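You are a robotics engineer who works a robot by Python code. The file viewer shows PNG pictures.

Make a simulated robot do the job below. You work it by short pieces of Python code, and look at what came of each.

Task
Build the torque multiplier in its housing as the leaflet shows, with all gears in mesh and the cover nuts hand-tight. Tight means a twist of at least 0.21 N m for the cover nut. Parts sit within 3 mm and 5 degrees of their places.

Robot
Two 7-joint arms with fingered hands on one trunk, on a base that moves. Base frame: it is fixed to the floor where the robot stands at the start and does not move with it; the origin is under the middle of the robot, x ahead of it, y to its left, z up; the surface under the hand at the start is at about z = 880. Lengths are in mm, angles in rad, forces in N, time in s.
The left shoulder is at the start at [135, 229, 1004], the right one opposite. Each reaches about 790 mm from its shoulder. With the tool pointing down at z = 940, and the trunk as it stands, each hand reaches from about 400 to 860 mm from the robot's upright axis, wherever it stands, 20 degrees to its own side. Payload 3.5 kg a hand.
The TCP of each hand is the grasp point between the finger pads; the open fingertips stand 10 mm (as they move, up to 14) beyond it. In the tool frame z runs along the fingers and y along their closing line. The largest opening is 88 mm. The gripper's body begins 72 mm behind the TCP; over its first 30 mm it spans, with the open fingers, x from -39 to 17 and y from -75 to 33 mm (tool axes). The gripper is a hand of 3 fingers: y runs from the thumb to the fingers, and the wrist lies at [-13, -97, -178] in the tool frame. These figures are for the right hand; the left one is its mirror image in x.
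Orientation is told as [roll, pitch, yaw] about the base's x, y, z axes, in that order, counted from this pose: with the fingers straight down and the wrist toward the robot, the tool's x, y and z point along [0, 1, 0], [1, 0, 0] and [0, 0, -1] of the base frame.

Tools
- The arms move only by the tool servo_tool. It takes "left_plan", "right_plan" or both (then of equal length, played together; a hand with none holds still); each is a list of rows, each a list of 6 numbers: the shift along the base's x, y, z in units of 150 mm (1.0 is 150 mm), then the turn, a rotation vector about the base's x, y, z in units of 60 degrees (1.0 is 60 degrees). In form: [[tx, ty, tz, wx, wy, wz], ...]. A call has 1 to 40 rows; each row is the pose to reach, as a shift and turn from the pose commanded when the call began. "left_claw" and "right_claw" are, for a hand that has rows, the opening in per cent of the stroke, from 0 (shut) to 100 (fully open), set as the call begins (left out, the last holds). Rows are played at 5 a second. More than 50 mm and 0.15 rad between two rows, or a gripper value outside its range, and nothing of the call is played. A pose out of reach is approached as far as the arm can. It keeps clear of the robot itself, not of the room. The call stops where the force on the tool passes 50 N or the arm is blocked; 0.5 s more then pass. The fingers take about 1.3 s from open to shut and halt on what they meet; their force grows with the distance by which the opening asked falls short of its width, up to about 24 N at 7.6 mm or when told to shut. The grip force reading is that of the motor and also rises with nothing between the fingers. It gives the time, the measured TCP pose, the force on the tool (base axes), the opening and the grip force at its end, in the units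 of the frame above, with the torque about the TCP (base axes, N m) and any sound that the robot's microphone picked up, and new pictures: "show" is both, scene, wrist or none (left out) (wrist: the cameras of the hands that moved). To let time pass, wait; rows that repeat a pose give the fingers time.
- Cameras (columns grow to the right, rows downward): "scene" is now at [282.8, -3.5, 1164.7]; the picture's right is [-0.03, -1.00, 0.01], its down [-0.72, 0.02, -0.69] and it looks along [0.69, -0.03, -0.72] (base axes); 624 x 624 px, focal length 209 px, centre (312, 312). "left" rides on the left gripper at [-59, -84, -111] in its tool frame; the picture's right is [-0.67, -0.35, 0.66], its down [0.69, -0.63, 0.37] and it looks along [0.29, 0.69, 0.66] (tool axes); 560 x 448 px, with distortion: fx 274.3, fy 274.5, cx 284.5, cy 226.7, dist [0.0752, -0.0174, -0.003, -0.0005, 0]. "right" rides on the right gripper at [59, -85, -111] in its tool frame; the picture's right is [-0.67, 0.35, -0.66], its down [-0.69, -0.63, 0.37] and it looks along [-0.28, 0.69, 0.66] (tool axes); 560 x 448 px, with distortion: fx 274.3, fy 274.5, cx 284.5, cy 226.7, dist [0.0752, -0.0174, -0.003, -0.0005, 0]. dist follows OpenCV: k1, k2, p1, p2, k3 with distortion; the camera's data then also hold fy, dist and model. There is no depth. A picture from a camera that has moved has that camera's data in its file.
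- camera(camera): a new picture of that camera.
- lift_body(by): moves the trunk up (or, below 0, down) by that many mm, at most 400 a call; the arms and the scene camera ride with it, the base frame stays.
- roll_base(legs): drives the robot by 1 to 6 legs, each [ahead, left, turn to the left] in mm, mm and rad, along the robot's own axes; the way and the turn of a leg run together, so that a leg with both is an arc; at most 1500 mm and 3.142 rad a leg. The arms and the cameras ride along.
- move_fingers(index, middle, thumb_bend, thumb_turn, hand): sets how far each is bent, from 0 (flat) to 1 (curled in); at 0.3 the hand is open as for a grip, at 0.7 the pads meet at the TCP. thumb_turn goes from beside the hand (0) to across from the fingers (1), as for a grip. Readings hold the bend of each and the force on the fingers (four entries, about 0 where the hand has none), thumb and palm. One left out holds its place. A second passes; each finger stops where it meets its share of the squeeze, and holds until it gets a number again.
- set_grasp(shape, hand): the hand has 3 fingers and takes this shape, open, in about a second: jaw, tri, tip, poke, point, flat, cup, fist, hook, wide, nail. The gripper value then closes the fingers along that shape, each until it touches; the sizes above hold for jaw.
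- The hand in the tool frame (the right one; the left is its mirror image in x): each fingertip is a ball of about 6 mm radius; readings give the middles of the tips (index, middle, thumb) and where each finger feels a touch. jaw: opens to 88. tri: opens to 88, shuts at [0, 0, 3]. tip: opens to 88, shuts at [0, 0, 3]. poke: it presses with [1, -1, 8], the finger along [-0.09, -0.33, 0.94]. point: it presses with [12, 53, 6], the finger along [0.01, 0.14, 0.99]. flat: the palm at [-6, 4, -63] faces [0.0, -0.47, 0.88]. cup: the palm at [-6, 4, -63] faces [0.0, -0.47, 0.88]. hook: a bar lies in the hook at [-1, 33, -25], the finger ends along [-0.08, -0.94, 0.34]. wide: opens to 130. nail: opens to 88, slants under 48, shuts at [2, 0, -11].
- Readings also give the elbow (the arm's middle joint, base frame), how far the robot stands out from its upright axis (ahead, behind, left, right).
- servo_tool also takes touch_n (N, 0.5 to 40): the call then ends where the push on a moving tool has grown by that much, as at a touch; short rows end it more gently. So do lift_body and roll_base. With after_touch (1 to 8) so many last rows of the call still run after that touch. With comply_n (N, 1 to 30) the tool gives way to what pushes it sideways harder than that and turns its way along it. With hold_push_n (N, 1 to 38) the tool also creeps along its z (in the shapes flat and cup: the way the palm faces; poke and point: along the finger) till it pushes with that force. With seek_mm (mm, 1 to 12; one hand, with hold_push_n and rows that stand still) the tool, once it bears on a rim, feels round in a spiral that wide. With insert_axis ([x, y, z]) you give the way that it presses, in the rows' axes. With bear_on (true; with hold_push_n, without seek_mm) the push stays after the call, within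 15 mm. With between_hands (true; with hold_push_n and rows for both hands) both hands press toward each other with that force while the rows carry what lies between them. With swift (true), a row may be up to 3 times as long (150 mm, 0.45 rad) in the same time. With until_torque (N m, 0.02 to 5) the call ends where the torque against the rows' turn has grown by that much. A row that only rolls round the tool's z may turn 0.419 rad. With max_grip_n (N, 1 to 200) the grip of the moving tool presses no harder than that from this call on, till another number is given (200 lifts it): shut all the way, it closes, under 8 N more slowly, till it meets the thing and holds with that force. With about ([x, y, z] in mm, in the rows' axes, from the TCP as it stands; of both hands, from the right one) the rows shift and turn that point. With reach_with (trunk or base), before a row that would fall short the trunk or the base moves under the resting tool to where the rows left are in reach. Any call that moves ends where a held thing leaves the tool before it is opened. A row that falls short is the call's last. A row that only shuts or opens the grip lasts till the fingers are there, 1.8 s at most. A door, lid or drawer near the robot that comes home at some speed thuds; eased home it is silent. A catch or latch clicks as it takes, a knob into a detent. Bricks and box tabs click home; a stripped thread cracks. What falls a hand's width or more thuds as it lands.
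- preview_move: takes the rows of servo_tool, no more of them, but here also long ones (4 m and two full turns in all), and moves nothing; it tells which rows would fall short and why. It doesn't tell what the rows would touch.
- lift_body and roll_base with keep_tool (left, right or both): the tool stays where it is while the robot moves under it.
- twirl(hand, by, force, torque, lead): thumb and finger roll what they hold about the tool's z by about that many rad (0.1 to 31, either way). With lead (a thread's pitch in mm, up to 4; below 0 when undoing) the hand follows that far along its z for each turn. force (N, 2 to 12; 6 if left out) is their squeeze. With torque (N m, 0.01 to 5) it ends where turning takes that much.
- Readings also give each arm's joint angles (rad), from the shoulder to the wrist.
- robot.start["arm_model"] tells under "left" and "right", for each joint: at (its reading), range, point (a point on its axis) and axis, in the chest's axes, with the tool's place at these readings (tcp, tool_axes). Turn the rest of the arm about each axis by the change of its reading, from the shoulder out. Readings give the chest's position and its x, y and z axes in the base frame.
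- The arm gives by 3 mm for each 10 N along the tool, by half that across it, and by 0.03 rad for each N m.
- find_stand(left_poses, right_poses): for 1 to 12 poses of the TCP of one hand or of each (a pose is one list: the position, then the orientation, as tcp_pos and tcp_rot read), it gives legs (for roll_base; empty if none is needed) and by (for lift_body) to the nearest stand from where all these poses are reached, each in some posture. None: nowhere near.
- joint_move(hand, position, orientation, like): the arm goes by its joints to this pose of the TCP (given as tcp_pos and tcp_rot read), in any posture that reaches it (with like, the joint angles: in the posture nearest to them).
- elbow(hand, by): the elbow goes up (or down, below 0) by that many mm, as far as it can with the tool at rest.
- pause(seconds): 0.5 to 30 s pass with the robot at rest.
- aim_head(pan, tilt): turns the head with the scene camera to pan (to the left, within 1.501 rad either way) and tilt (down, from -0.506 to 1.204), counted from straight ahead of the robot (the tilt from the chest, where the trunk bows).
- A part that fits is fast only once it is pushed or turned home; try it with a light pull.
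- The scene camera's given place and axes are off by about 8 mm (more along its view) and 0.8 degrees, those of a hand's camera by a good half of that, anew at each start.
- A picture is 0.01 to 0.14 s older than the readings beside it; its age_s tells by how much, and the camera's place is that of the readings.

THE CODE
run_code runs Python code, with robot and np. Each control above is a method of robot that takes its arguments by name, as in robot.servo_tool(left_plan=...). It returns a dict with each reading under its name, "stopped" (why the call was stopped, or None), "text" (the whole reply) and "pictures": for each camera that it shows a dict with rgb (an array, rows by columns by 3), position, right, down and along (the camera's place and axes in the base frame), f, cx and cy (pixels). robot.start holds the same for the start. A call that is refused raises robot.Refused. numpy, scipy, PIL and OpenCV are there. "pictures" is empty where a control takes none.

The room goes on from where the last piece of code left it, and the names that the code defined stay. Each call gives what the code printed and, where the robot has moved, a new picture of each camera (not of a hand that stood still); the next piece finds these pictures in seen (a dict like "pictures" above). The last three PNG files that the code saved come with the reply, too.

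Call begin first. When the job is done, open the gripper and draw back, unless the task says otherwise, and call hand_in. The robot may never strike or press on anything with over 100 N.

Request:
begin()

```text
The code runs in /workdir/runs/start0.
clock: 0.0
left_tcp_pos: [425.5, 172.9, 1196.3]
left_tcp_rot: [-0.002, -0.002, 0.0]
left_force: [0.3, -1.3, 0.2]
left_moment: [0.0, 0.02, -0.02]
left_gripper_width: 87.7
left_gripper_force: 0.0
left_shape: jaw
left_bend: [0.3, 0.3, 0.3, 0.97]
left_finger forces: [0.0, 0.0, 0.1, 0.0, 0.0, 0.0]
left_fingertips: [[-4.8, 49.7, 2.0], [8.8, 49.9, 3.4], [-0.3, -49.3, 1.0]]
left_joint angles: [2.852, 1.332, -1.325, 1.752, 2.819, -2.398, 1.993]
left_elbow: [260.8, 411.9, 1210.1]
right_tcp_pos: [387.3, -116.4, 1225.6]
right_tcp_rot: [0.0, 0.002, -0.001]
right_force: [0.8, -0.3, 0.5]
right_moment: [0.0, -0.02, -0.01]
right_gripper_width: 87.3
right_gripper_force: 0.0
right_shape: jaw
right_bend: [0.3, 0.3, 0.3, 0.97]
right_finger forces: [0.1, 0.0, 0.1, 0.0, 0.0, 0.0]
right_fingertips: [[5.2, 48.7, 1.9], [-8.4, 49.9, 3.1], [0.0, -49.9, 1.2]]
right_joint angles: [2.969, 1.162, -1.326, 1.656, -2.142, 2.501, -2.927]
right_elbow: [256.5, -366.3, 1244.5]
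trunk travel left (down, up): [-80.0, 375.0]
robot x, y, heading: [-2.3, -1.5, 0.002]
stands out: [489.0, 244.0, 479.0, 435.0]
chest position: [83.1, 0.5, 986.0]
chest axes: [[0.9319, -0.0001, -0.3627], [0.0, 1.0, -0.0002], [0.3627, 0.0002, 0.9319]]
head pan, tilt: [-0.037, 0.435]
at 0 s; pictures: scene, right, left
```

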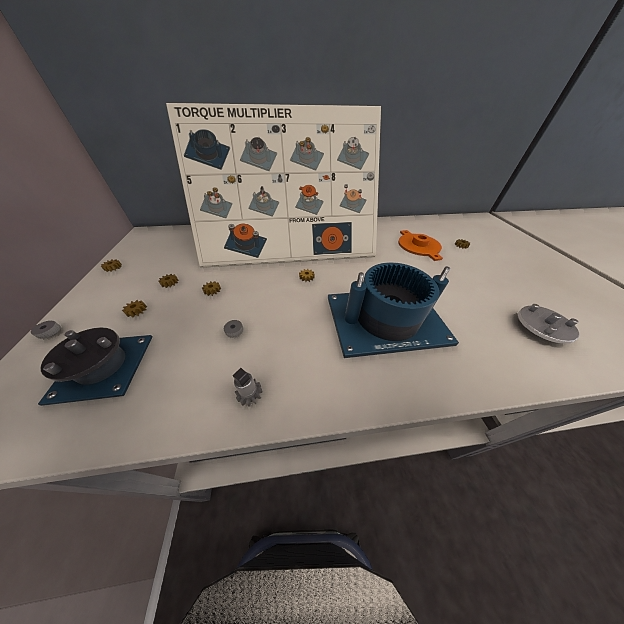

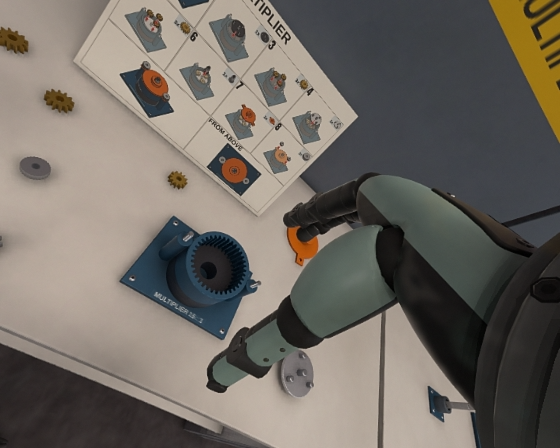

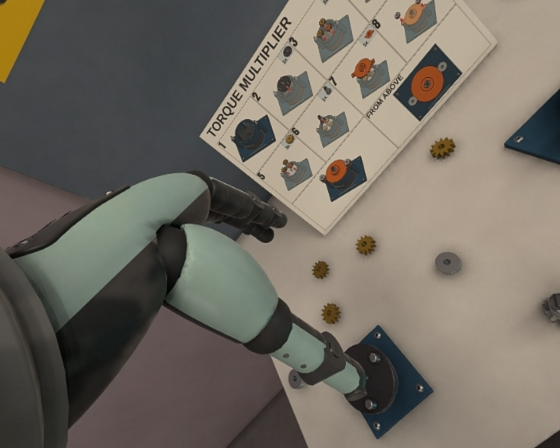

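```python
from PIL import Image
import cv2
print(robot.start.keys())
P=robot.start['pictures']
for k,v in P.items():
    print(k,{a:(b if a!='rgb' else b.shape) for a,b in v.items()})
def crop(img,x0,y0,x1,y1,s=4,name='c.png'):
    im=Image.fromarray(img[y0:y1,x0:x1]).resize(((x1-x0)*s,(y1-y0)*s),Image.LANCZOS); im.save(name)
crop(P['scene']['rgb'],160,95,390,275,5,'leaf.png')
crop(P['scene']['rgb'],0,220,320,430,4,'l.png')
crop(P['scene']['rgb'],290,210,624,400,4,'r.png')
print(robot.start['arm_model'])
```

```text
dict_keys(['stopped', 'text', 'clock', 'left_tcp_pos', 'left_tcp_rot', 'left_force', 'left_moment', 'left_gripper_width', 'left_gripper_force', 'left_shape', 'left_bend', 'left_finger forces', 'left_fingertips', 'left_joint angles', 'left_elbow', 'right_tcp_pos', 'right_tcp_rot', 'right_force', 'right_moment', 'right_gripper_width', 'right_gripper_force', 'right_shape', 'right_bend', 'right_finger forces', 'right_fingertips', 'right_joint angles', 'right_elbow', 'trunk travel left (down, up)', 'robot x, y, heading', 'stands out', 'chest position', 'chest axes', 'head pan, tilt', 'pictures', 'arm_model'])
scene {'position': array([ 282.8,   -3.5, 1164.7]), 'right': array([-0.0338, -0.9993,  0.0134]), 'down': array([-0.7212,  0.0151, -0.6925]), 'along': array([ 0.6919, -0.0331, -0.7213]), 'f': 209.1, 'cx': 312.0, 'cy': 312.0, 'age_s': 0.016, 'rgb': (624, 624, 3)}
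right {'position': array([ 301.4,  -58.8, 1336.9]), 'right': array([ 0.3498, -0.67  ,  0.6548]), 'down': array([-0.6293, -0.6858, -0.3655]), 'along': array([ 0.694 , -0.2843, -0.6615]), 'f': 274.3, 'cx': 284.5, 'cy': 226.7, 'fy': 274.5, 'dist': array([ 0.0752, -0.0174, -0.003 , -0.0005,  0.    ]), 'model': 'radial', 'age_s': 0.026, 'rgb': (448, 560, 3)}
left {'position': array([ 340.7,  115.8, 1307.9]), 'right': array([-0.3493, -0.6707, -0.6543]), 'down': array([-0.6302,  0.685 , -0.3656]), 'along': array([ 0.6934,  0.2847, -0.662 ]), 'f': 274.3, 'cx': 284.5, 'cy': 226.7, 'fy': 274.5, 'dist': array([ 0.0752, -0.0174, -0.003 , -0.0005,  0.    ]), 'model': 'radial', 'age_s': 0.046, 'rgb': (448, 560, 3)}
{'left': {'at': [2.85187, 1.33151, -1.32523, 1.75249, 2.81818, -2.39843, 1.99334], 'range': [[-1.15192, 2.96706], [-0.40143, 2.56563], [-2.56563, 2.56563], [0.03491, 2.51327], [-2.86234, 2.86234], [-2.86234, 2.86234], [-3.00197, 3.00197]], 'point': [[35.9, 172.8, 0.2], [41.4, 228.6, 37.5], [54.4, 289.6, 102.9], [84.8, 410.5, 275.3], [86.7, 348.8, 348.7], [82.0, 185.1, 453.5], [128.9, 185.1, 424.7]], 'axis': [[0.0012, -0.9553, -0.2957], [-0.9594, -0.0845, 0.2691], [-0.1438, -0.6742, -0.7244], [0.9896, -0.0964, -0.1067], [0.0239, 0.842, -0.5389], [-0.8396, 0.3543, -0.4119], [-0.8522, 0.0004, 0.5232]], 'slides': [False, False, False, False, False, False, False], 'tcp': [237.3, 172.3, 323.4], 'tool_axes': [[-0.0003, 1.0, -0.0013], [0.9307, 0.0008, 0.3658], [0.3658, -0.0011, -0.9307]]}, 'right': {'at': [2.96863, 1.16309, -1.32697, 1.65614, -2.141, 2.50158, -2.92762], 'range': [[-1.15192, 2.96706], [-0.40143, 2.56563], [-2.56563, 2.56563], [0.03491, 2.51327], [-2.86234, 2.86234], [-2.86234, 2.86234], [-3.00197, 3.00197]], 'point': [[35.9, -173.2, 0.1], [39.2, -228.9, 37.9], [49.0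, -277.4, 113.5], [68.7, -366.7, 305.6], [60.3, -300.3, 374.4], [36.6, -130.7, 466.5], [83.5, -130.7, 437.6]], 'axis': [[-0.0011, -0.9554, 0.2953], [0.9857, -0.0507, -0.1606], [0.1087, -0.5369, 0.8366], [-0.9876, -0.1541, 0.0294], [-0.122, 0.8722, 0.4737], [0.3287, 0.8467, -0.4184], [0.8516, 0.0011, -0.5242]], 'slides': [False, False, False, False, False, False, False], 'tcp': [191.7, -117.8, 336.2], 'tool_axes': [[-0.001, 1.0, 0.0004], [0.9312, 0.0008, 0.3646], [0.3646, 0.0008, -0.9312]]}}
at 0 s; pictures: leaf.png, l.png, r.png
```

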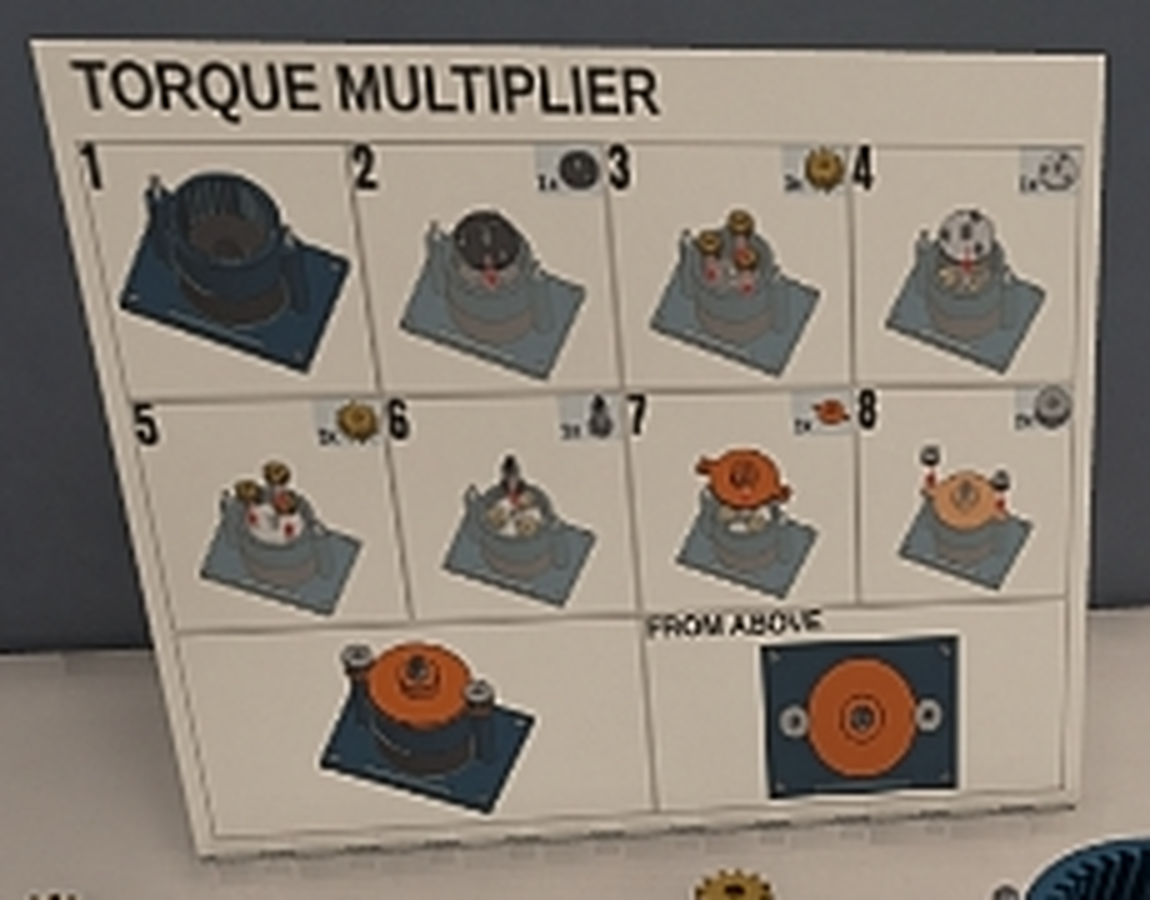

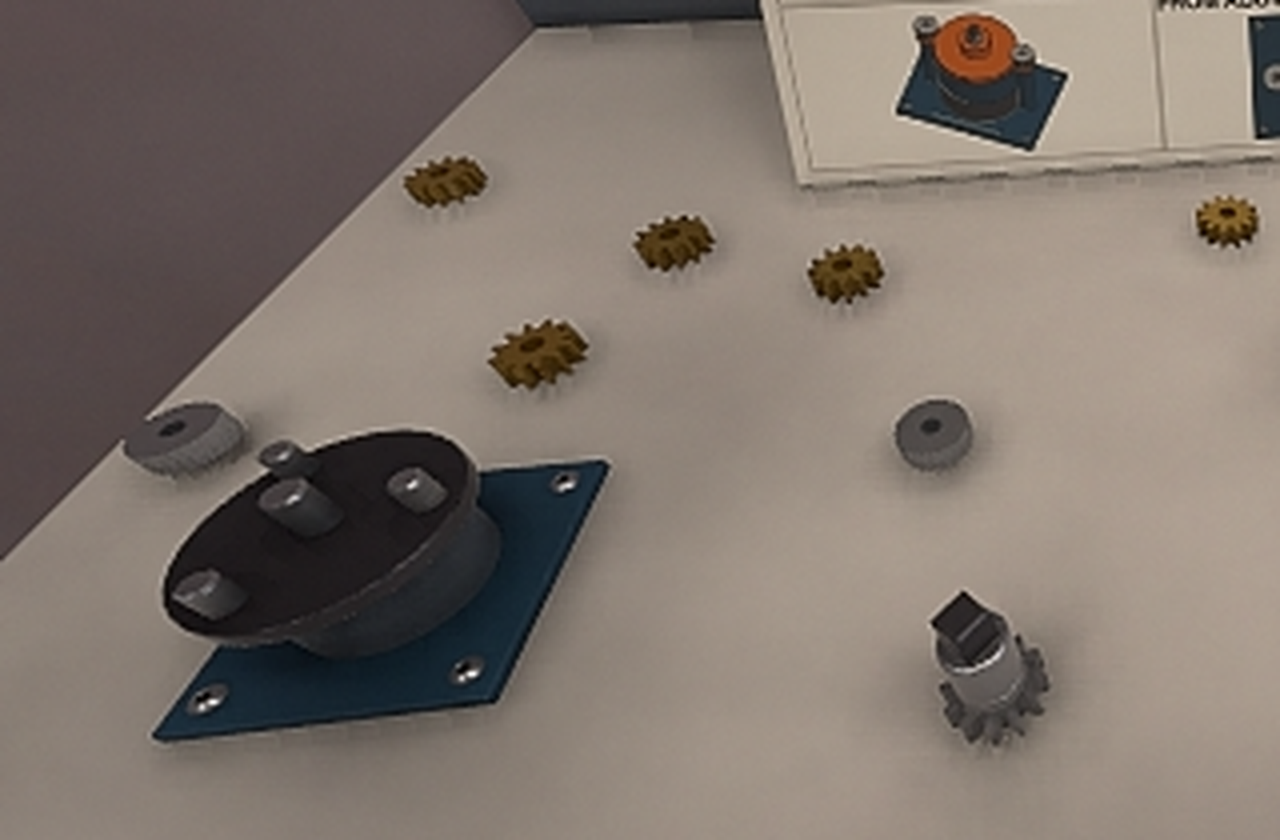

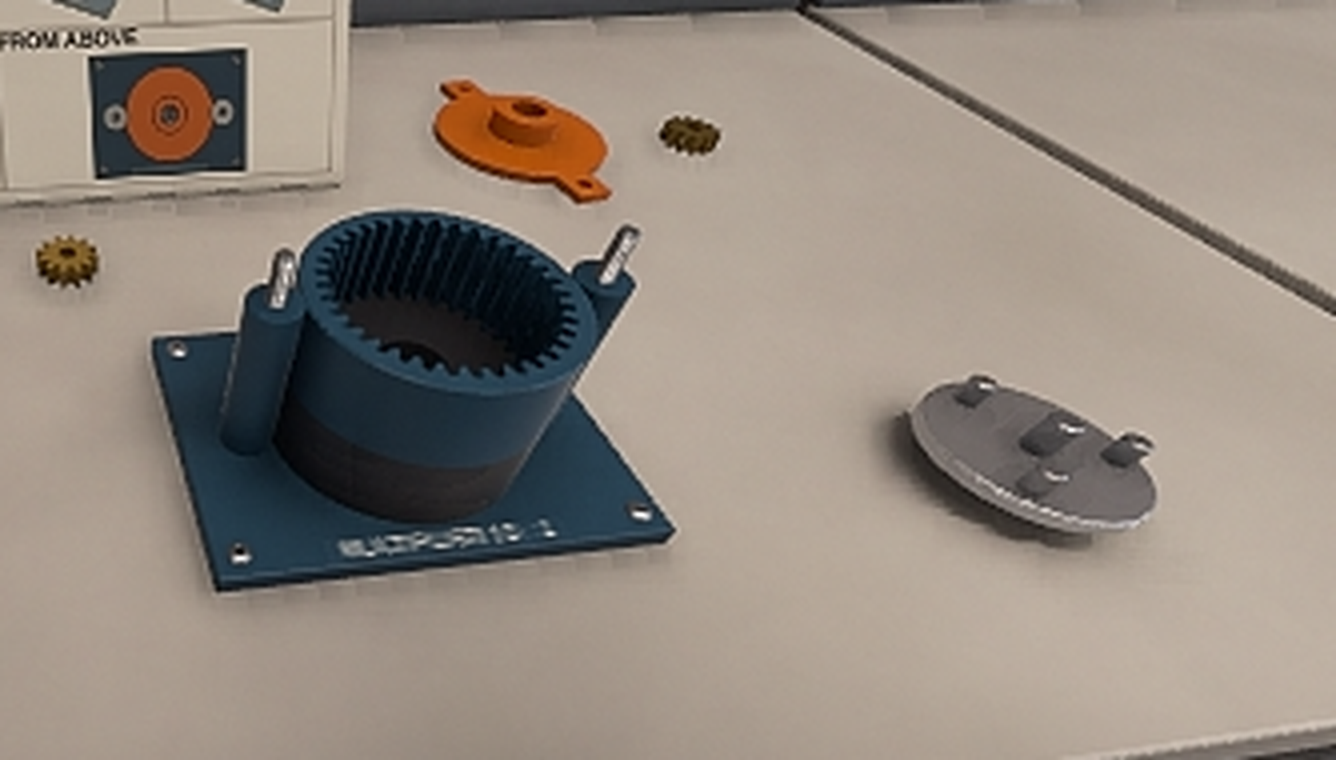

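```python
from scipy.spatial.transform import Rotation as Rot
np.set_printoptions(precision=2,suppress=True,linewidth=160)
def camR(c):
    M=np.array([c['right'],c['down'],c['along']],float)
    U,S,Vt=np.linalg.svd(M); return U@Vt
def KD(c):
    K=np.array([[c['f'],0,c['cx']],[0,c.get('fy',c['f']),c['cy']],[0,0,1.]])
    D=np.array(c['dist'],float) if 'dist' in c else np.zeros(5)
    return K,D
def ray(c,u,v):
    K,D=KD(c)
    p=cv2.undistortPoints(np.array([[[u,v]]],float),K,D)[0,0]
    d=camR(c).T@np.array([p[0],p[1],1.]); return d/np.linalg.norm(d)
def onz(c,u,v,z):
    d=ray(c,u,v); o=np.array(c['position'],float); return o+d*(z-o[2])/d[2]
def proj(c,X):
    X=np.atleast_2d(np.array(X,float)); K,D=KD(c)
    Xc=(X-np.array(c['position']))@camR(c).T
    return cv2.projectPoints(Xc,np.zeros(3),np.zeros(3),K,D)[0][:,0]
def tri(obs):
    A=np.zeros((3,3));b=np.zeros(3)
    for c,u,v in obs:
        d=ray(c,u,v);M=np.eye(3)-np.outer(d,d);A+=M;b+=M@np.array(c['position'])
    X=np.linalg.solve(A,b)
    return X,[proj(c,X)[0]-[u,v] for c,u,v in obs]
S=P['scene']
for n,(u,v,z) in dict(g1=(111,264,888),g2=(168,280,888),g3=(211,287,888),g4=(134,307,888),g5=(307,274,888),g6=(462,243,888),nut1=(44,327,890),nut2=(233,327,890),inp=(247,392,888),carA=(80,354,920),house=(401,283,950),carB=(548,322,900),cover=(420,241,885),
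   l0=(199,266,880),l1=(375,256,880),tf=(300,430,880),tb=(400,215,880)).items():
    print(n,onz(S,u,v,z))
R_=P['right'];L_=P['left']
print(tri([(S,307,274),(R_,177,179),(L_,442,147)]))
print(tri([(S,211,287),(R_,59,99),(L_,366,244)]))
print(tri([(S,233,327),(R_,34,166),(L_,448,262)]))
print(tri([(S,401,283),(R_,217,264)]))
print(tri([(S,344,358),(R_,120,280)]))
print(tri([(S,548,322),(R_,297,373)]))
```

```text
g1 [710.91 441.04 888.  ]
g2 [648.56 285.74 888.  ]
g3 [623.63 188.62 888.  ]
g4 [567.91 312.28 888.  ]
g5 [665.41  -9.04 888.  ]
g6 [ 801.48 -435.89  888.  ]
nut1 [521.02 431.77 890.  ]
nut2 [513.92 118.82 890.  ]
inp [401.94  75.66 888.  ]
carA [446.22 298.09 920.  ]
house [ 552.26 -163.1   950.  ]
carB [ 504.52 -418.95  900.  ]
cover [ 819.39 -327.08  885.  ]
l0 [712.1  245.37 880.  ]
l1 [ 751.19 -184.58  880.  ]
tf [356.17   4.89 880.  ]
tb [1013.55 -336.07  880.  ]
(array([638.2 ,  -9.66, 905.13]), [array([0.49, 1.01]), array([-1.48, -0.86]), array([-0.31, -2.07])])
(array([594.95, 172.68, 908.62]), [array([0.35, 1.1 ]), array([-2.96, -1.32]), array([-0.39, -2.44])])
(array([492.33, 106.78, 912.35]), [array([0.96, 1.36]), array([-3.44, -1.9 ]), array([-0.37, -2.56])])
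(array([ 520.33, -146.19,  974.31]), [array([1.1, 0.6]), array([-0.22, -1.15])])
(array([456.09, -66.19, 875.7 ]), [array([1.49, 0.96]), array([-0.39, -1.81])])
(array([ 501.07, -413.27,  903.71]), [array([0.25, 0.15]), array([ 0.  , -0.23])])
at 0 s; pictures: none, as the robot has not moved
```

```python
import time, pickle
R0=np.array([[0,1,0],[1,0,0],[0,0,-1.]]).T
def rpy2R(r): return Rot.from_euler('xyz',r).as_matrix()@R0
def R2rpy(R): return Rot.from_matrix(R@R0.T).as_euler('xyz')
ST={'r':robot.start}
def upd(r):
    ST['r']=dict(ST['r'],**{k:v for k,v in r.items()}); return r
def pose(h):
    r=ST['r']; return np.array(r[h+'_tcp_pos'],float),rpy2R(r[h+'_tcp_rot'])
def rows_to(h,p,R,step=40,astep=0.13,n=None,start=None):
    p0,Ra=pose(h) if start is None else start
    d=np.array(p,float)-p0; w=Rot.from_matrix(R@Ra.T).as_rotvec()
    if n is None: n=int(max(1,np.ceil(np.linalg.norm(d)/step),np.ceil(np.linalg.norm(w)/astep)))
    return [list(np.r_[d*(i+1)/n/150,w*(i+1)/n/(np.pi/3)]) for i in range(n)]
def brief(h,r=None):
    r=r or ST['r']
    print(h,'t',r['clock'],'pos',r[h+'_tcp_pos'],'rot',r[h+'_tcp_rot'],'F',r[h+'_force'],'M',r[h+'_moment'],'w',r[h+'_gripper_width'],'gf',r[h+'_gripper_force'],'stop',r['stopped'])
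def go(h,p,R=None,step=40,astep=0.13,hold=0,claw=None,quiet=False,**kw):
    if R is None: R=pose(h)[1]
    R=np.array(R,float)
    if R.shape==(3,): R=rpy2R(R)
    rows=rows_to(h,p,R,step,astep); rows+= [rows[-1]]*hold
    a={h+'_plan':rows}
    if claw is not None: a[h+'_claw']=claw
    r=upd(robot.servo_tool(**a,**kw))
    if not quiet or r['stopped']: brief(h,r)
    return r
def prev(h,p,R):
    R=np.array(R,float)
    if R.shape==(3,): R=rpy2R(R)
    return robot.preview_move(**{h+'_plan':rows_to(h,p,R)})['text']
print(prev('right',[520,-60,1150],[0,0,0]))
print(prev('right',[520,-146,1000],[0,0,0]))
print(prev('left',[520,-146,1000],[0,0,-0.7]))
print(prev('left',[520,-146,1000],[0,0,0]))
r=robot.camera(camera='right');print(r.keys()); print(r['text'])
```

```text
every row is in reach
right fingertips at the last pose, as now bent (base frame): [[568.0, -56.0, 1150.0], [569.0, -70.0, 1149.0], [469.0, -61.0, 1151.0]]
every row is in reach
right fingertips at the last pose, as now bent (base frame): [[568.0, -142.0, 1000.0], [569.0, -156.0, 999.0], [469.0, -147.0, 1001.0]]
every row is in reach
left fingertips at the last pose, as now bent (base frame): [[553.0, -182.0, 1000.0], [562.0, -172.0, 999.0], [480.0, -114.0, 1001.0]]
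left hand would fall short: row 9, 10 (row 9: the arm would meet the other arm; short by 38.0 mm and 0.0 rad; another posture of the arm reaches the last pose; with reach_with the robot looks for a place from which the rows are in reach)
left fingertips at the last pose, as now bent (base frame): [[567.0, -151.0, 1000.0], [568.0, -137.0, 999.0], [468.0, -146.0, 1001.0]]
dict_keys(['stopped', 'text', 'taken', 'pictures'])
taken
at 0 s; pictures: scene
```

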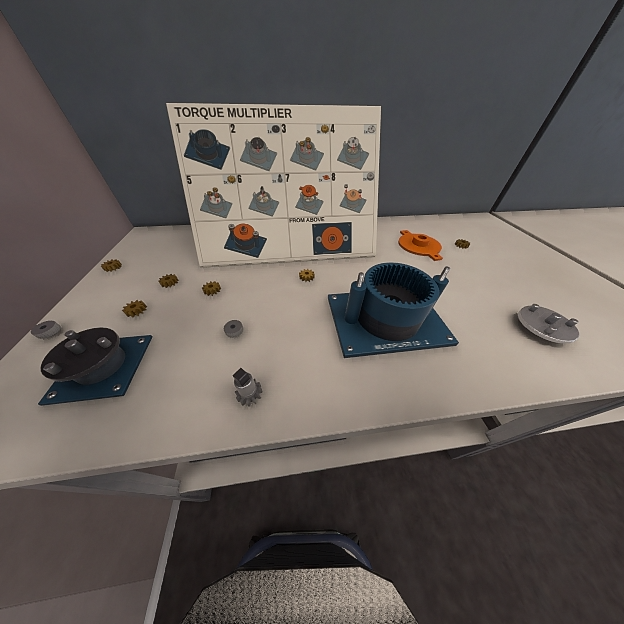

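```python
print(tri([(S,381,106),(R_,357,117)]))
print(tri([(S,166,103),(L_,198,135)]))
print(tri([(S,199,266),(L_,324,235),(R_,73,61)]))
print(tri([(S,375,256),(L_,497,41),(R_,258,216)]))
IM=[]
def snap(h,tag=''):
    r=robot.camera(camera=h); c=r['pictures'][h]; c=dict(c); c['tag']=tag; c['hand']=h
    if h!='scene': c['tcp']=pose(h)
    IM.append(c); return c
def sv(c,name,s=2,box=None,g=1.0):
    img=c['rgb'] if isinstance(c,dict) else c
    if box is not None:
        x0,y0,x1,y1=[int(v) for v in box]; img=img[max(0,y0):y1,max(0,x0):x1]
    if g!=1: img=(255*(img/255.)**g).astype(np.uint8)
    Image.fromarray(img).resize((int(img.shape[1]*s),int(img.shape[0]*s)),Image.LANCZOS).save(name)
print(prev('right',[600,-100,1100],[0,-0.3,0.2]))
```

```text
(array([ 855.28, -159.75, 1150.25]), [array([0.38, 0.16]), array([-0.12, -0.43])])
(array([ 816.49,  240.13, 1149.27]), [array([-0.99,  0.89]), array([-0.02, -1.5 ])])
(array([674.12, 223.67, 901.79]), [array([0.44, 1.34]), array([ 0.3 , -1.98]), array([-2.4 , -2.56])])
(array([ 724.22, -176.45,  895.81]), [array([0.88, 0.21]), array([-1.25, -0.81]), array([-1.08, -0.06])])
every row is in reach
right fingertips at the last pose, as now bent (base frame): [[644.0, -87.0, 1114.0], [648.0, -100.0, 1114.0], [552.0, -111.0, 1086.0]]
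at 0 s; pictures: scene
```

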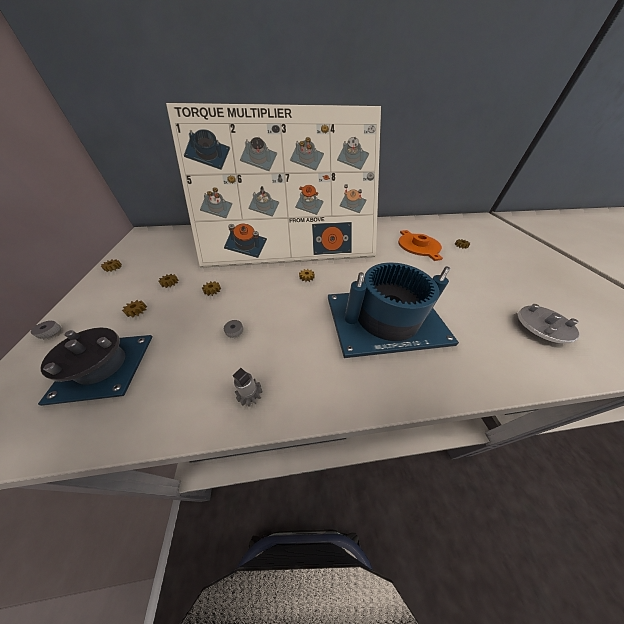

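```python
go('right',[560,-120,1130],[0,-0.2,0.1])
go('right',[660,-110,1080],[0,-0.3,0.3],hold=2)
c=snap('right','leaf1'); sv(c,'a.png',2.5)
```

```text
right t 2.2 pos [559.6, -119.5, 1131.4] rot [-0.006, -0.203, 0.1] F [0.3, 0.5, -0.3] M [-0.02, -0.03, -0.02] w 87.9 gf 0.1 stop None
right t 3.5 pos [658.9, -112.2, 1080.7] rot [0.005, -0.3, 0.304] F [-0.5, -0.1, -0.2] M [-0.02, 0.0, 0.0] w 87.9 gf 0.1 stop None
at 3 s; pictures: scene, right, a.png
```

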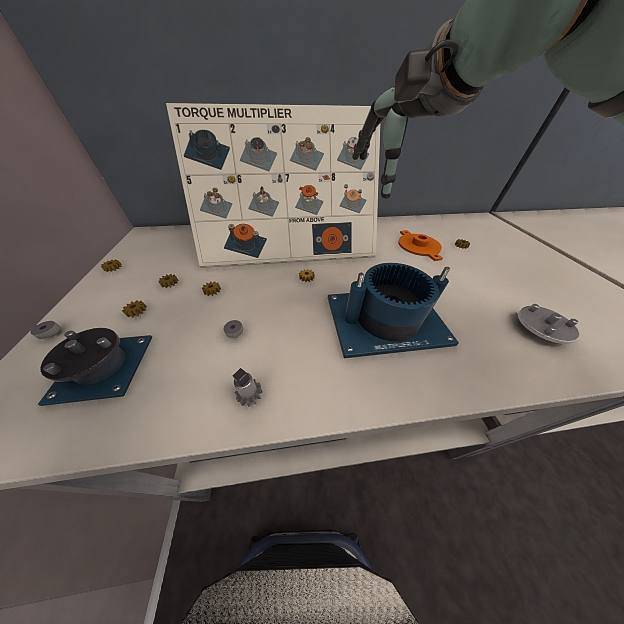

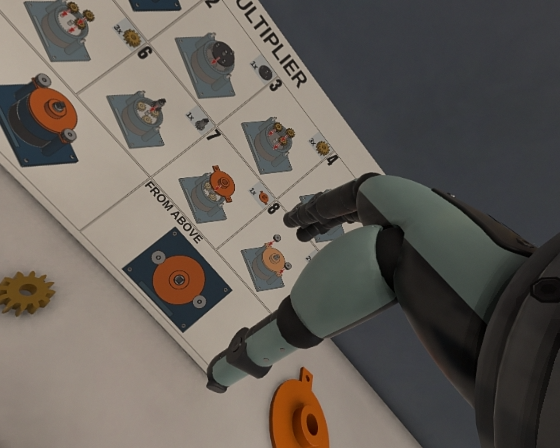

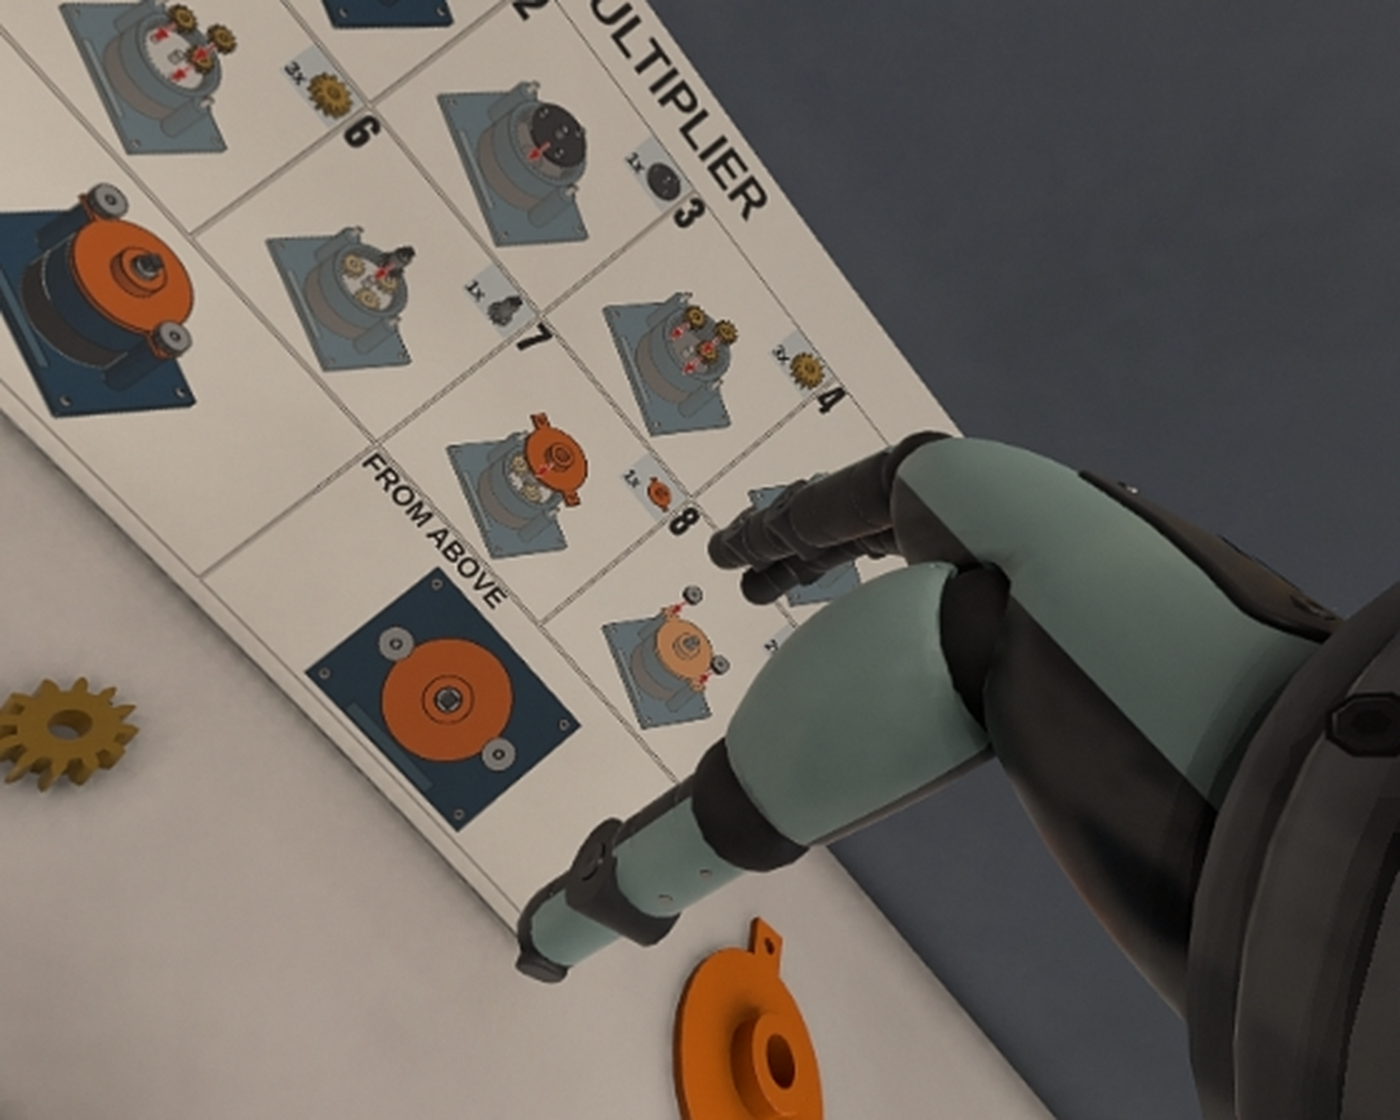

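```python
CAL={'right':[c]}
poses=[([680,-60,1110],[0,-0.45,0.3]),([660,-30,1090],[0.2,-0.4,0.0]),([620,-90,1060],[-0.25,-0.2,0.2]),([600,-150,1080],[0,-0.1,0.7]),([560,-160,1100],[0.3,-0.2,0.5]),([540,-60,1080],[0.0,-0.2,-0.2]),([560,-100,1080],[-0.3,-0.4,0.1]),([520,-160,1080],[0,0,0.3]),([480,-180,1060],[0,0.2,0.3])]
for p,o in poses:
    t=prev('right',p,o)
    if 'every row is in reach' not in t: print(p,o,t); continue
    go('right',p,o,hold=2); CAL['right'].append(snap('right','cal'))
def mont(cs,name,n=3,s=1):
    ims=[c['rgb'] if isinstance(c,dict) else c for c in cs]
    while len(ims)%n: ims.append(ims[0]*0)
    M=np.vstack([np.hstack(ims[i:i+n]) for i in range(0,len(ims),n)])
    sv(M,name,s)
mont(CAL['right'][1:],'m.png')
sv(CAL['right'][1],'a.png',3,(0,0,420,330))
```

```text
right t 4.8 pos [681.2, -60.0, 1110.4] rot [0.004, -0.446, 0.297] F [0.3, 0.8, 0.5] M [0.04, 0.02, -0.01] w 87.9 gf 0.0 stop None
right t 5.9 pos [658.8, -28.8, 1088.7] rot [0.198, -0.401, -0.006] F [-0.2, 0.1, 0.0] M [0.01, -0.02, 0.03] w 87.9 gf 0.0 stop None
right t 7.4 pos [620.1, -90.3, 1060.6] rot [-0.249, -0.196, 0.205] F [0.3, -0.4, 0.3] M [-0.02, 0.0, 0.05] w 87.9 gf 0.1 stop None
[600, -150, 1080] [0, -0.1, 0.7] right hand would fall short: row 4, 5 (row 4: joint 7 at its end (1 is at the shoulder); short by 11.0 mm and 0.105 rad; another posture of the arm reaches the last pose; with reach_with the robot looks for a place from which the rows are in reach)
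right fingertips at the last pose, as now bent (base frame): [[635.0, -115.0, 1083.0], [644.0, -125.0, 1082.0], [562.0, -182.0, 1074.0]]
right t 9.7 pos [560.1, -158.6, 1099.0] rot [0.304, -0.205, 0.489] F [0.0, 0.3, 0.8] M [0.03, 0.0, 0.01] w 87.9 gf 0.0 stop None
right t 12.0 pos [540.0, -62.3, 1081.5] rot [-0.005, -0.2, -0.191] F [-0.5, 0.5, -1.1] M [0.02, -0.05, -0.01] w 87.9 gf 0.2 stop None
right t 13.3 pos [559.9, -99.3, 1078.9] rot [-0.297, -0.399, 0.093] F [-0.5, -0.2, -0.8] M [0.01, -0.02, -0.02] w 87.9 gf 0.0 stop None
right t 14.9 pos [520.3, -159.7, 1080.3] rot [0.007, 0.0, 0.304] F [0.7, -0.9, -0.4] M [0.0, -0.04, 0.03] w 87.9 gf 0.0 stop None
right t 16.0 pos [479.0, -182.8, 1060.2] rot [-0.004, 0.202, 0.304] F [-1.0, 0.2, -0.3] M [-0.03, -0.03, 0.04] w 87.9 gf 0.1 stop None
at 16 s; pictures: scene, right, m.png, a.png
```

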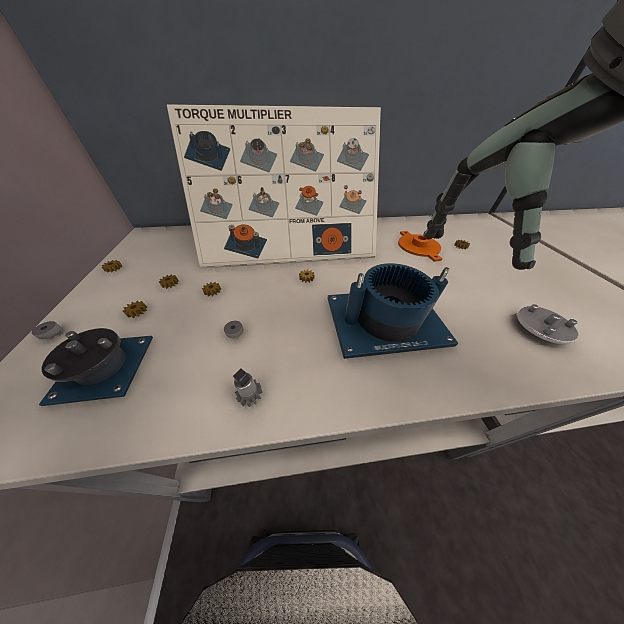

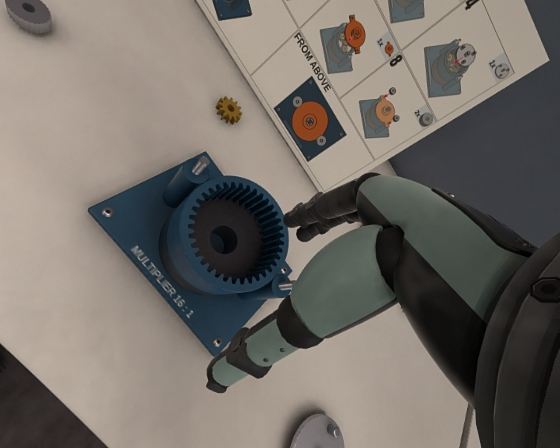

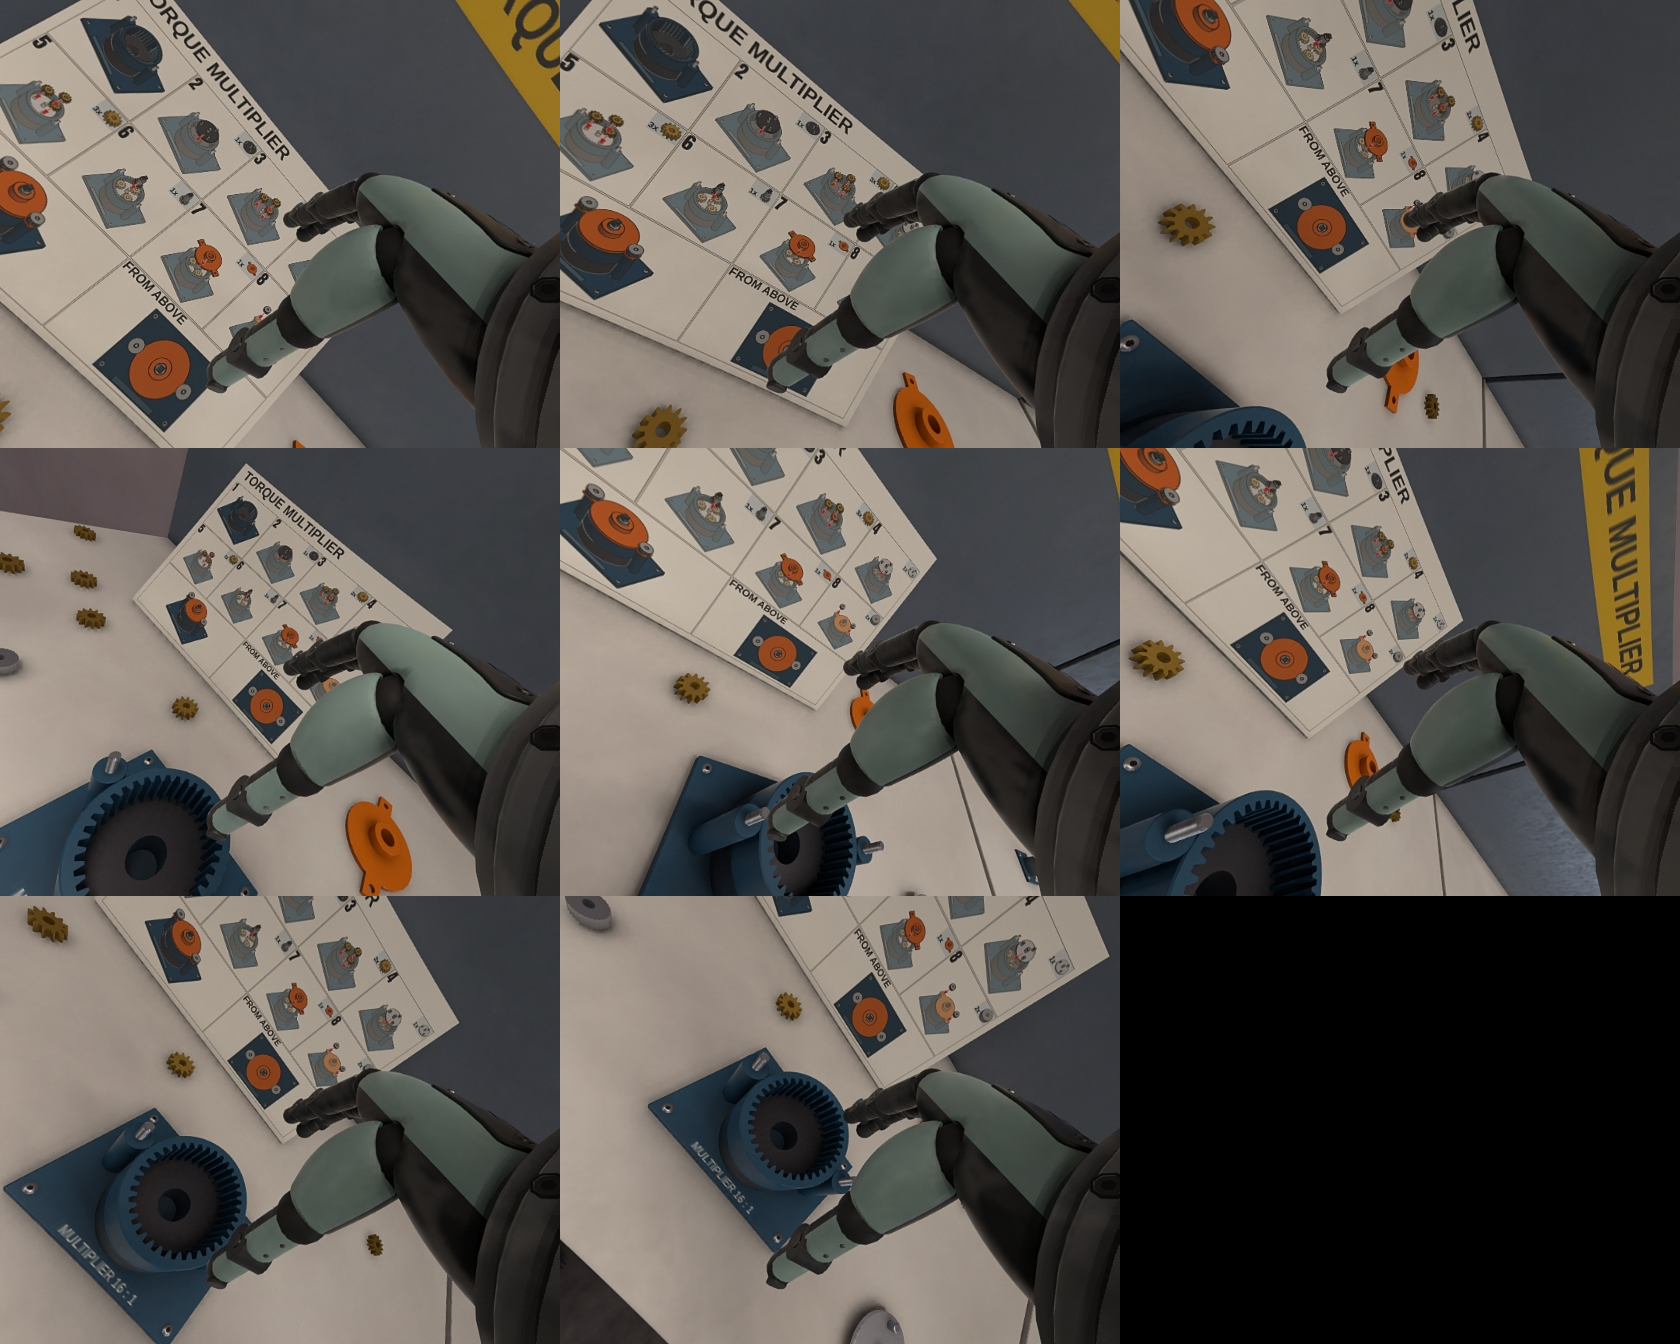

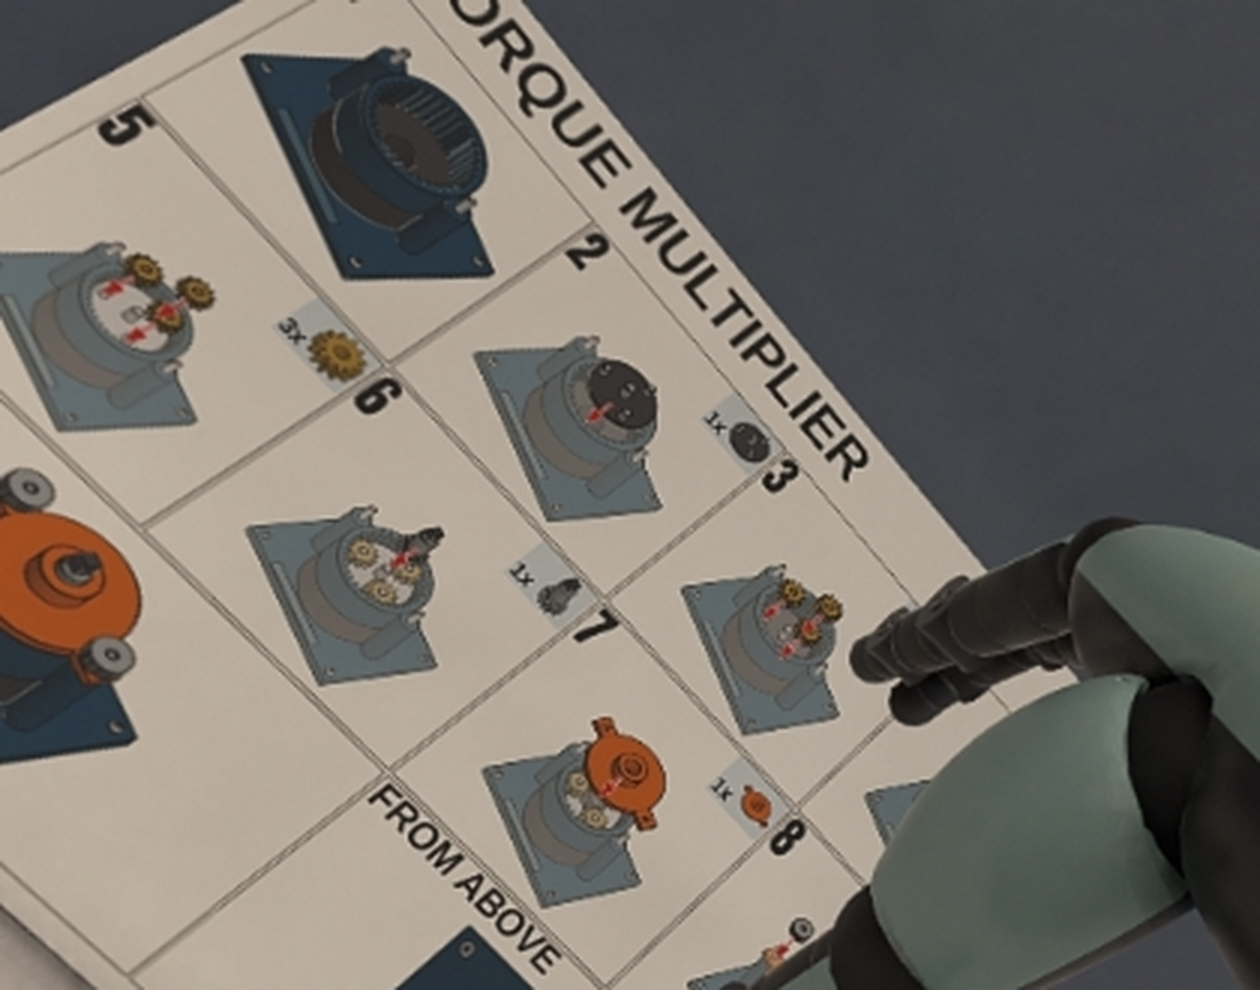

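```python
from scipy.optimize import least_squares
from scipy.sparse import lil_matrix
# nominal mount from picture data
def mount_of(c):
    p,R=c['tcp']; return R.T@(np.array(c['position'])-p), camR(c)@R
for c in CAL['right'][:4]:
    t,M=mount_of(c); print(t,M.round(4).ravel()*100)
def handmask(h):
    m=np.full((448,560),255,np.uint8)
    poly=np.array([(195,400),(200,360),(230,320),(280,290),(285,245),(275,205),(320,180),(370,165),(440,175),(560,235),(560,448),(465,448),(390,320),(320,355),(230,402)])
    if h=='left':
        poly=np.array([(0,240),(120,180),(200,165),(295,205),(285,250),(300,315),(375,365),(375,400),(340,405),(250,360),(170,320),(100,448),(0,448)])
    cv2.fillPoly(m,[poly.astype(np.int32)],0); return m
def tracks(cs,h,thr=6):
    sift=cv2.SIFT_create(contrastThreshold=0.02); F=[]
    for c in cs:
        g=cv2.cvtColor(c['rgb'],cv2.COLOR_RGB2GRAY); g=cv2.resize(g,None,fx=2,fy=2,interpolation=cv2.INTER_CUBIC)
        k,d=sift.detectAndCompute(g,cv2.resize(handmask(h),None,fx=2,fy=2,interpolation=cv2.INTER_NEAREST))
        F.append(((np.array([q.pt for q in k])-0.25+0.5)/2-0.5,d))
    par={}
    def find(a):
        while par.setdefault(a,a)!=a: a=par[a]
        return a
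    bf=cv2.BFMatcher()
    for i in range(len(cs)):
        for j in range(i+1,len(cs)):
            for m,n in bf.knnMatch(F[i][1],F[j][1],k=2):
                if m.distance<0.72*n.distance:
                    a=F[i][0][m.queryIdx];b=F[j][0][m.trainIdx]
                    X,res=tri([(cs[i],*a),(cs[j],*b)])
                    if np.abs(res).max()<thr and 860<X[2]<1200 and 300<X[0]<1000:
                        par[find((i,m.queryIdx))]=find((j,m.trainIdx))
    T={}
    for a in list(par): T.setdefault(find(a),[]).append(a)
    out=[]
    for t in T.values():
        if len(t)>=3 and len(set(i for i,_ in t))==len(t):
            o=[(i,*F[i][0][k]) for i,k in t]
            X,res=tri([(cs[i],u,v) for i,u,v in o])
            if np.abs(res).max()<thr*1.5: out.append((X,o))
    return out
TR=tracks(CAL['right'],'right'); print(len(TR),np.bincount([i for X,o in TR for i,_,_ in o]))
def BA(cs,TR,sp=0.4,sr=0.0015,intr=False):
    n=len(cs); K,D=KD(cs[0])
    ci=np.array([i for X,o in TR for i,_,_ in o]); pi=np.array([k for k,(X,o) in enumerate(TR) for _ in o]); uv=np.array([(u,v) for X,o in TR for _,u,v in o])
    Rc=np.array([camR(c) for c in cs]); Pc=np.array([c['position'] for c in cs])
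    def f(x):
        m=x[:6]; e=x[6:6+6*n].reshape(n,6); X=x[6+6*n:].reshape(-1,3)
        Xc=np.einsum('nij,nj->ni',Rc[ci],X[pi]-Pc[ci])
        Xc=Rot.from_rotvec(e[ci,3:]/300).apply(Xc-[0,0,150])+[0,0,150]-e[ci,:3]
        Xc=Rot.from_rotvec(m[3:]/300).apply(Xc-m[:3])
        p=cv2.projectPoints(Xc,np.zeros(3),np.zeros(3),K,D)[0][:,0]
        return np.r_[((p-uv)/0.3).ravel(),(e[:,:3]/sp).ravel(),(e[:,3:]/300/sr).ravel()]
    x0=np.r_[np.zeros(6+6*n),np.array([X for X,o in TR]).ravel()]
    A=lil_matrix((2*len(ci)+6*n,len(x0)),dtype=int)
    for k in range(len(ci)):
        A[2*k:2*k+2,:6]=1;A[2*k:2*k+2,6+6*ci[k]:12+6*ci[k]]=1;A[2*k:2*k+2,6+6*n+3*pi[k]:9+6*n+3*pi[k]]=1
    for i in range(n):
        for a in range(3):
            A[2*len(ci)+3*i+a,6+6*i+a]=1;A[2*len(ci)+3*n+3*i+a,9+6*i+a]=1
    s=least_squares(f,x0,jac_sparsity=A,loss='soft_l1',f_scale=1.5,x_scale='jac',max_nfev=150,tr_options=dict(atol=1e-10,btol=1e-10))
    r=f(s.x)[:2*len(ci)]*0.3
    print('mount',s.x[:6],'med res',np.median(np.abs(r)),s.nfev); print(s.x[6:6+6*n].reshape(n,6))
    return s.x
t0=time.time(); xr=BA(CAL['right'],TR); print(time.time()-t0)
```

```text
[  59.67  -84.62 -109.52] [-67.    34.94 -65.5  -68.5  -63.11  36.4  -28.62  69.25  66.22]
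[  60.63  -84.59 -110.81] [-67.09  34.89 -65.43 -68.52 -62.9   36.71 -28.35  69.47  66.11]
[  58.06  -83.76 -112.2 ] [-67.06  34.99 -65.41 -68.54 -62.96  36.59 -28.38  69.37  66.2 ]
[  58.92  -85.14 -111.01] [-67.1   34.66 -65.54 -68.44 -62.95  36.78 -28.51  69.54  65.96]
970 [587 529 533 460 263 520 536 428 291]
mount [ 4.78  1.05 -3.29 -0.89  1.1  -0.18] med res 0.08767806390753208 35
[[ 1.44 -1.33 -0.51 -0.08 -0.05 -0.15]
 [ 0.47  0.87  0.07  0.29 -0.35 -0.02]
 [-1.17  0.19 -0.1  -0.06 -0.05 -0.59]
 [-0.21  0.15  0.64 -0.35  0.28  0.28]
 [ 0.46 -0.48  0.13  0.19 -0.05  0.19]
 [-0.44  0.26  1.42  0.23  0.07  0.3 ]
 [ 0.15 -0.21 -0.41 -0.11  0.24 -0.47]
 [-0.09  0.22 -0.27 -0.16  0.05 -0.08]
 [-0.28 -0.15 -0.11  0.03 -0.15  0.43]]
8.783371925354004
at 16 s; pictures: none, as the robot has not moved
```

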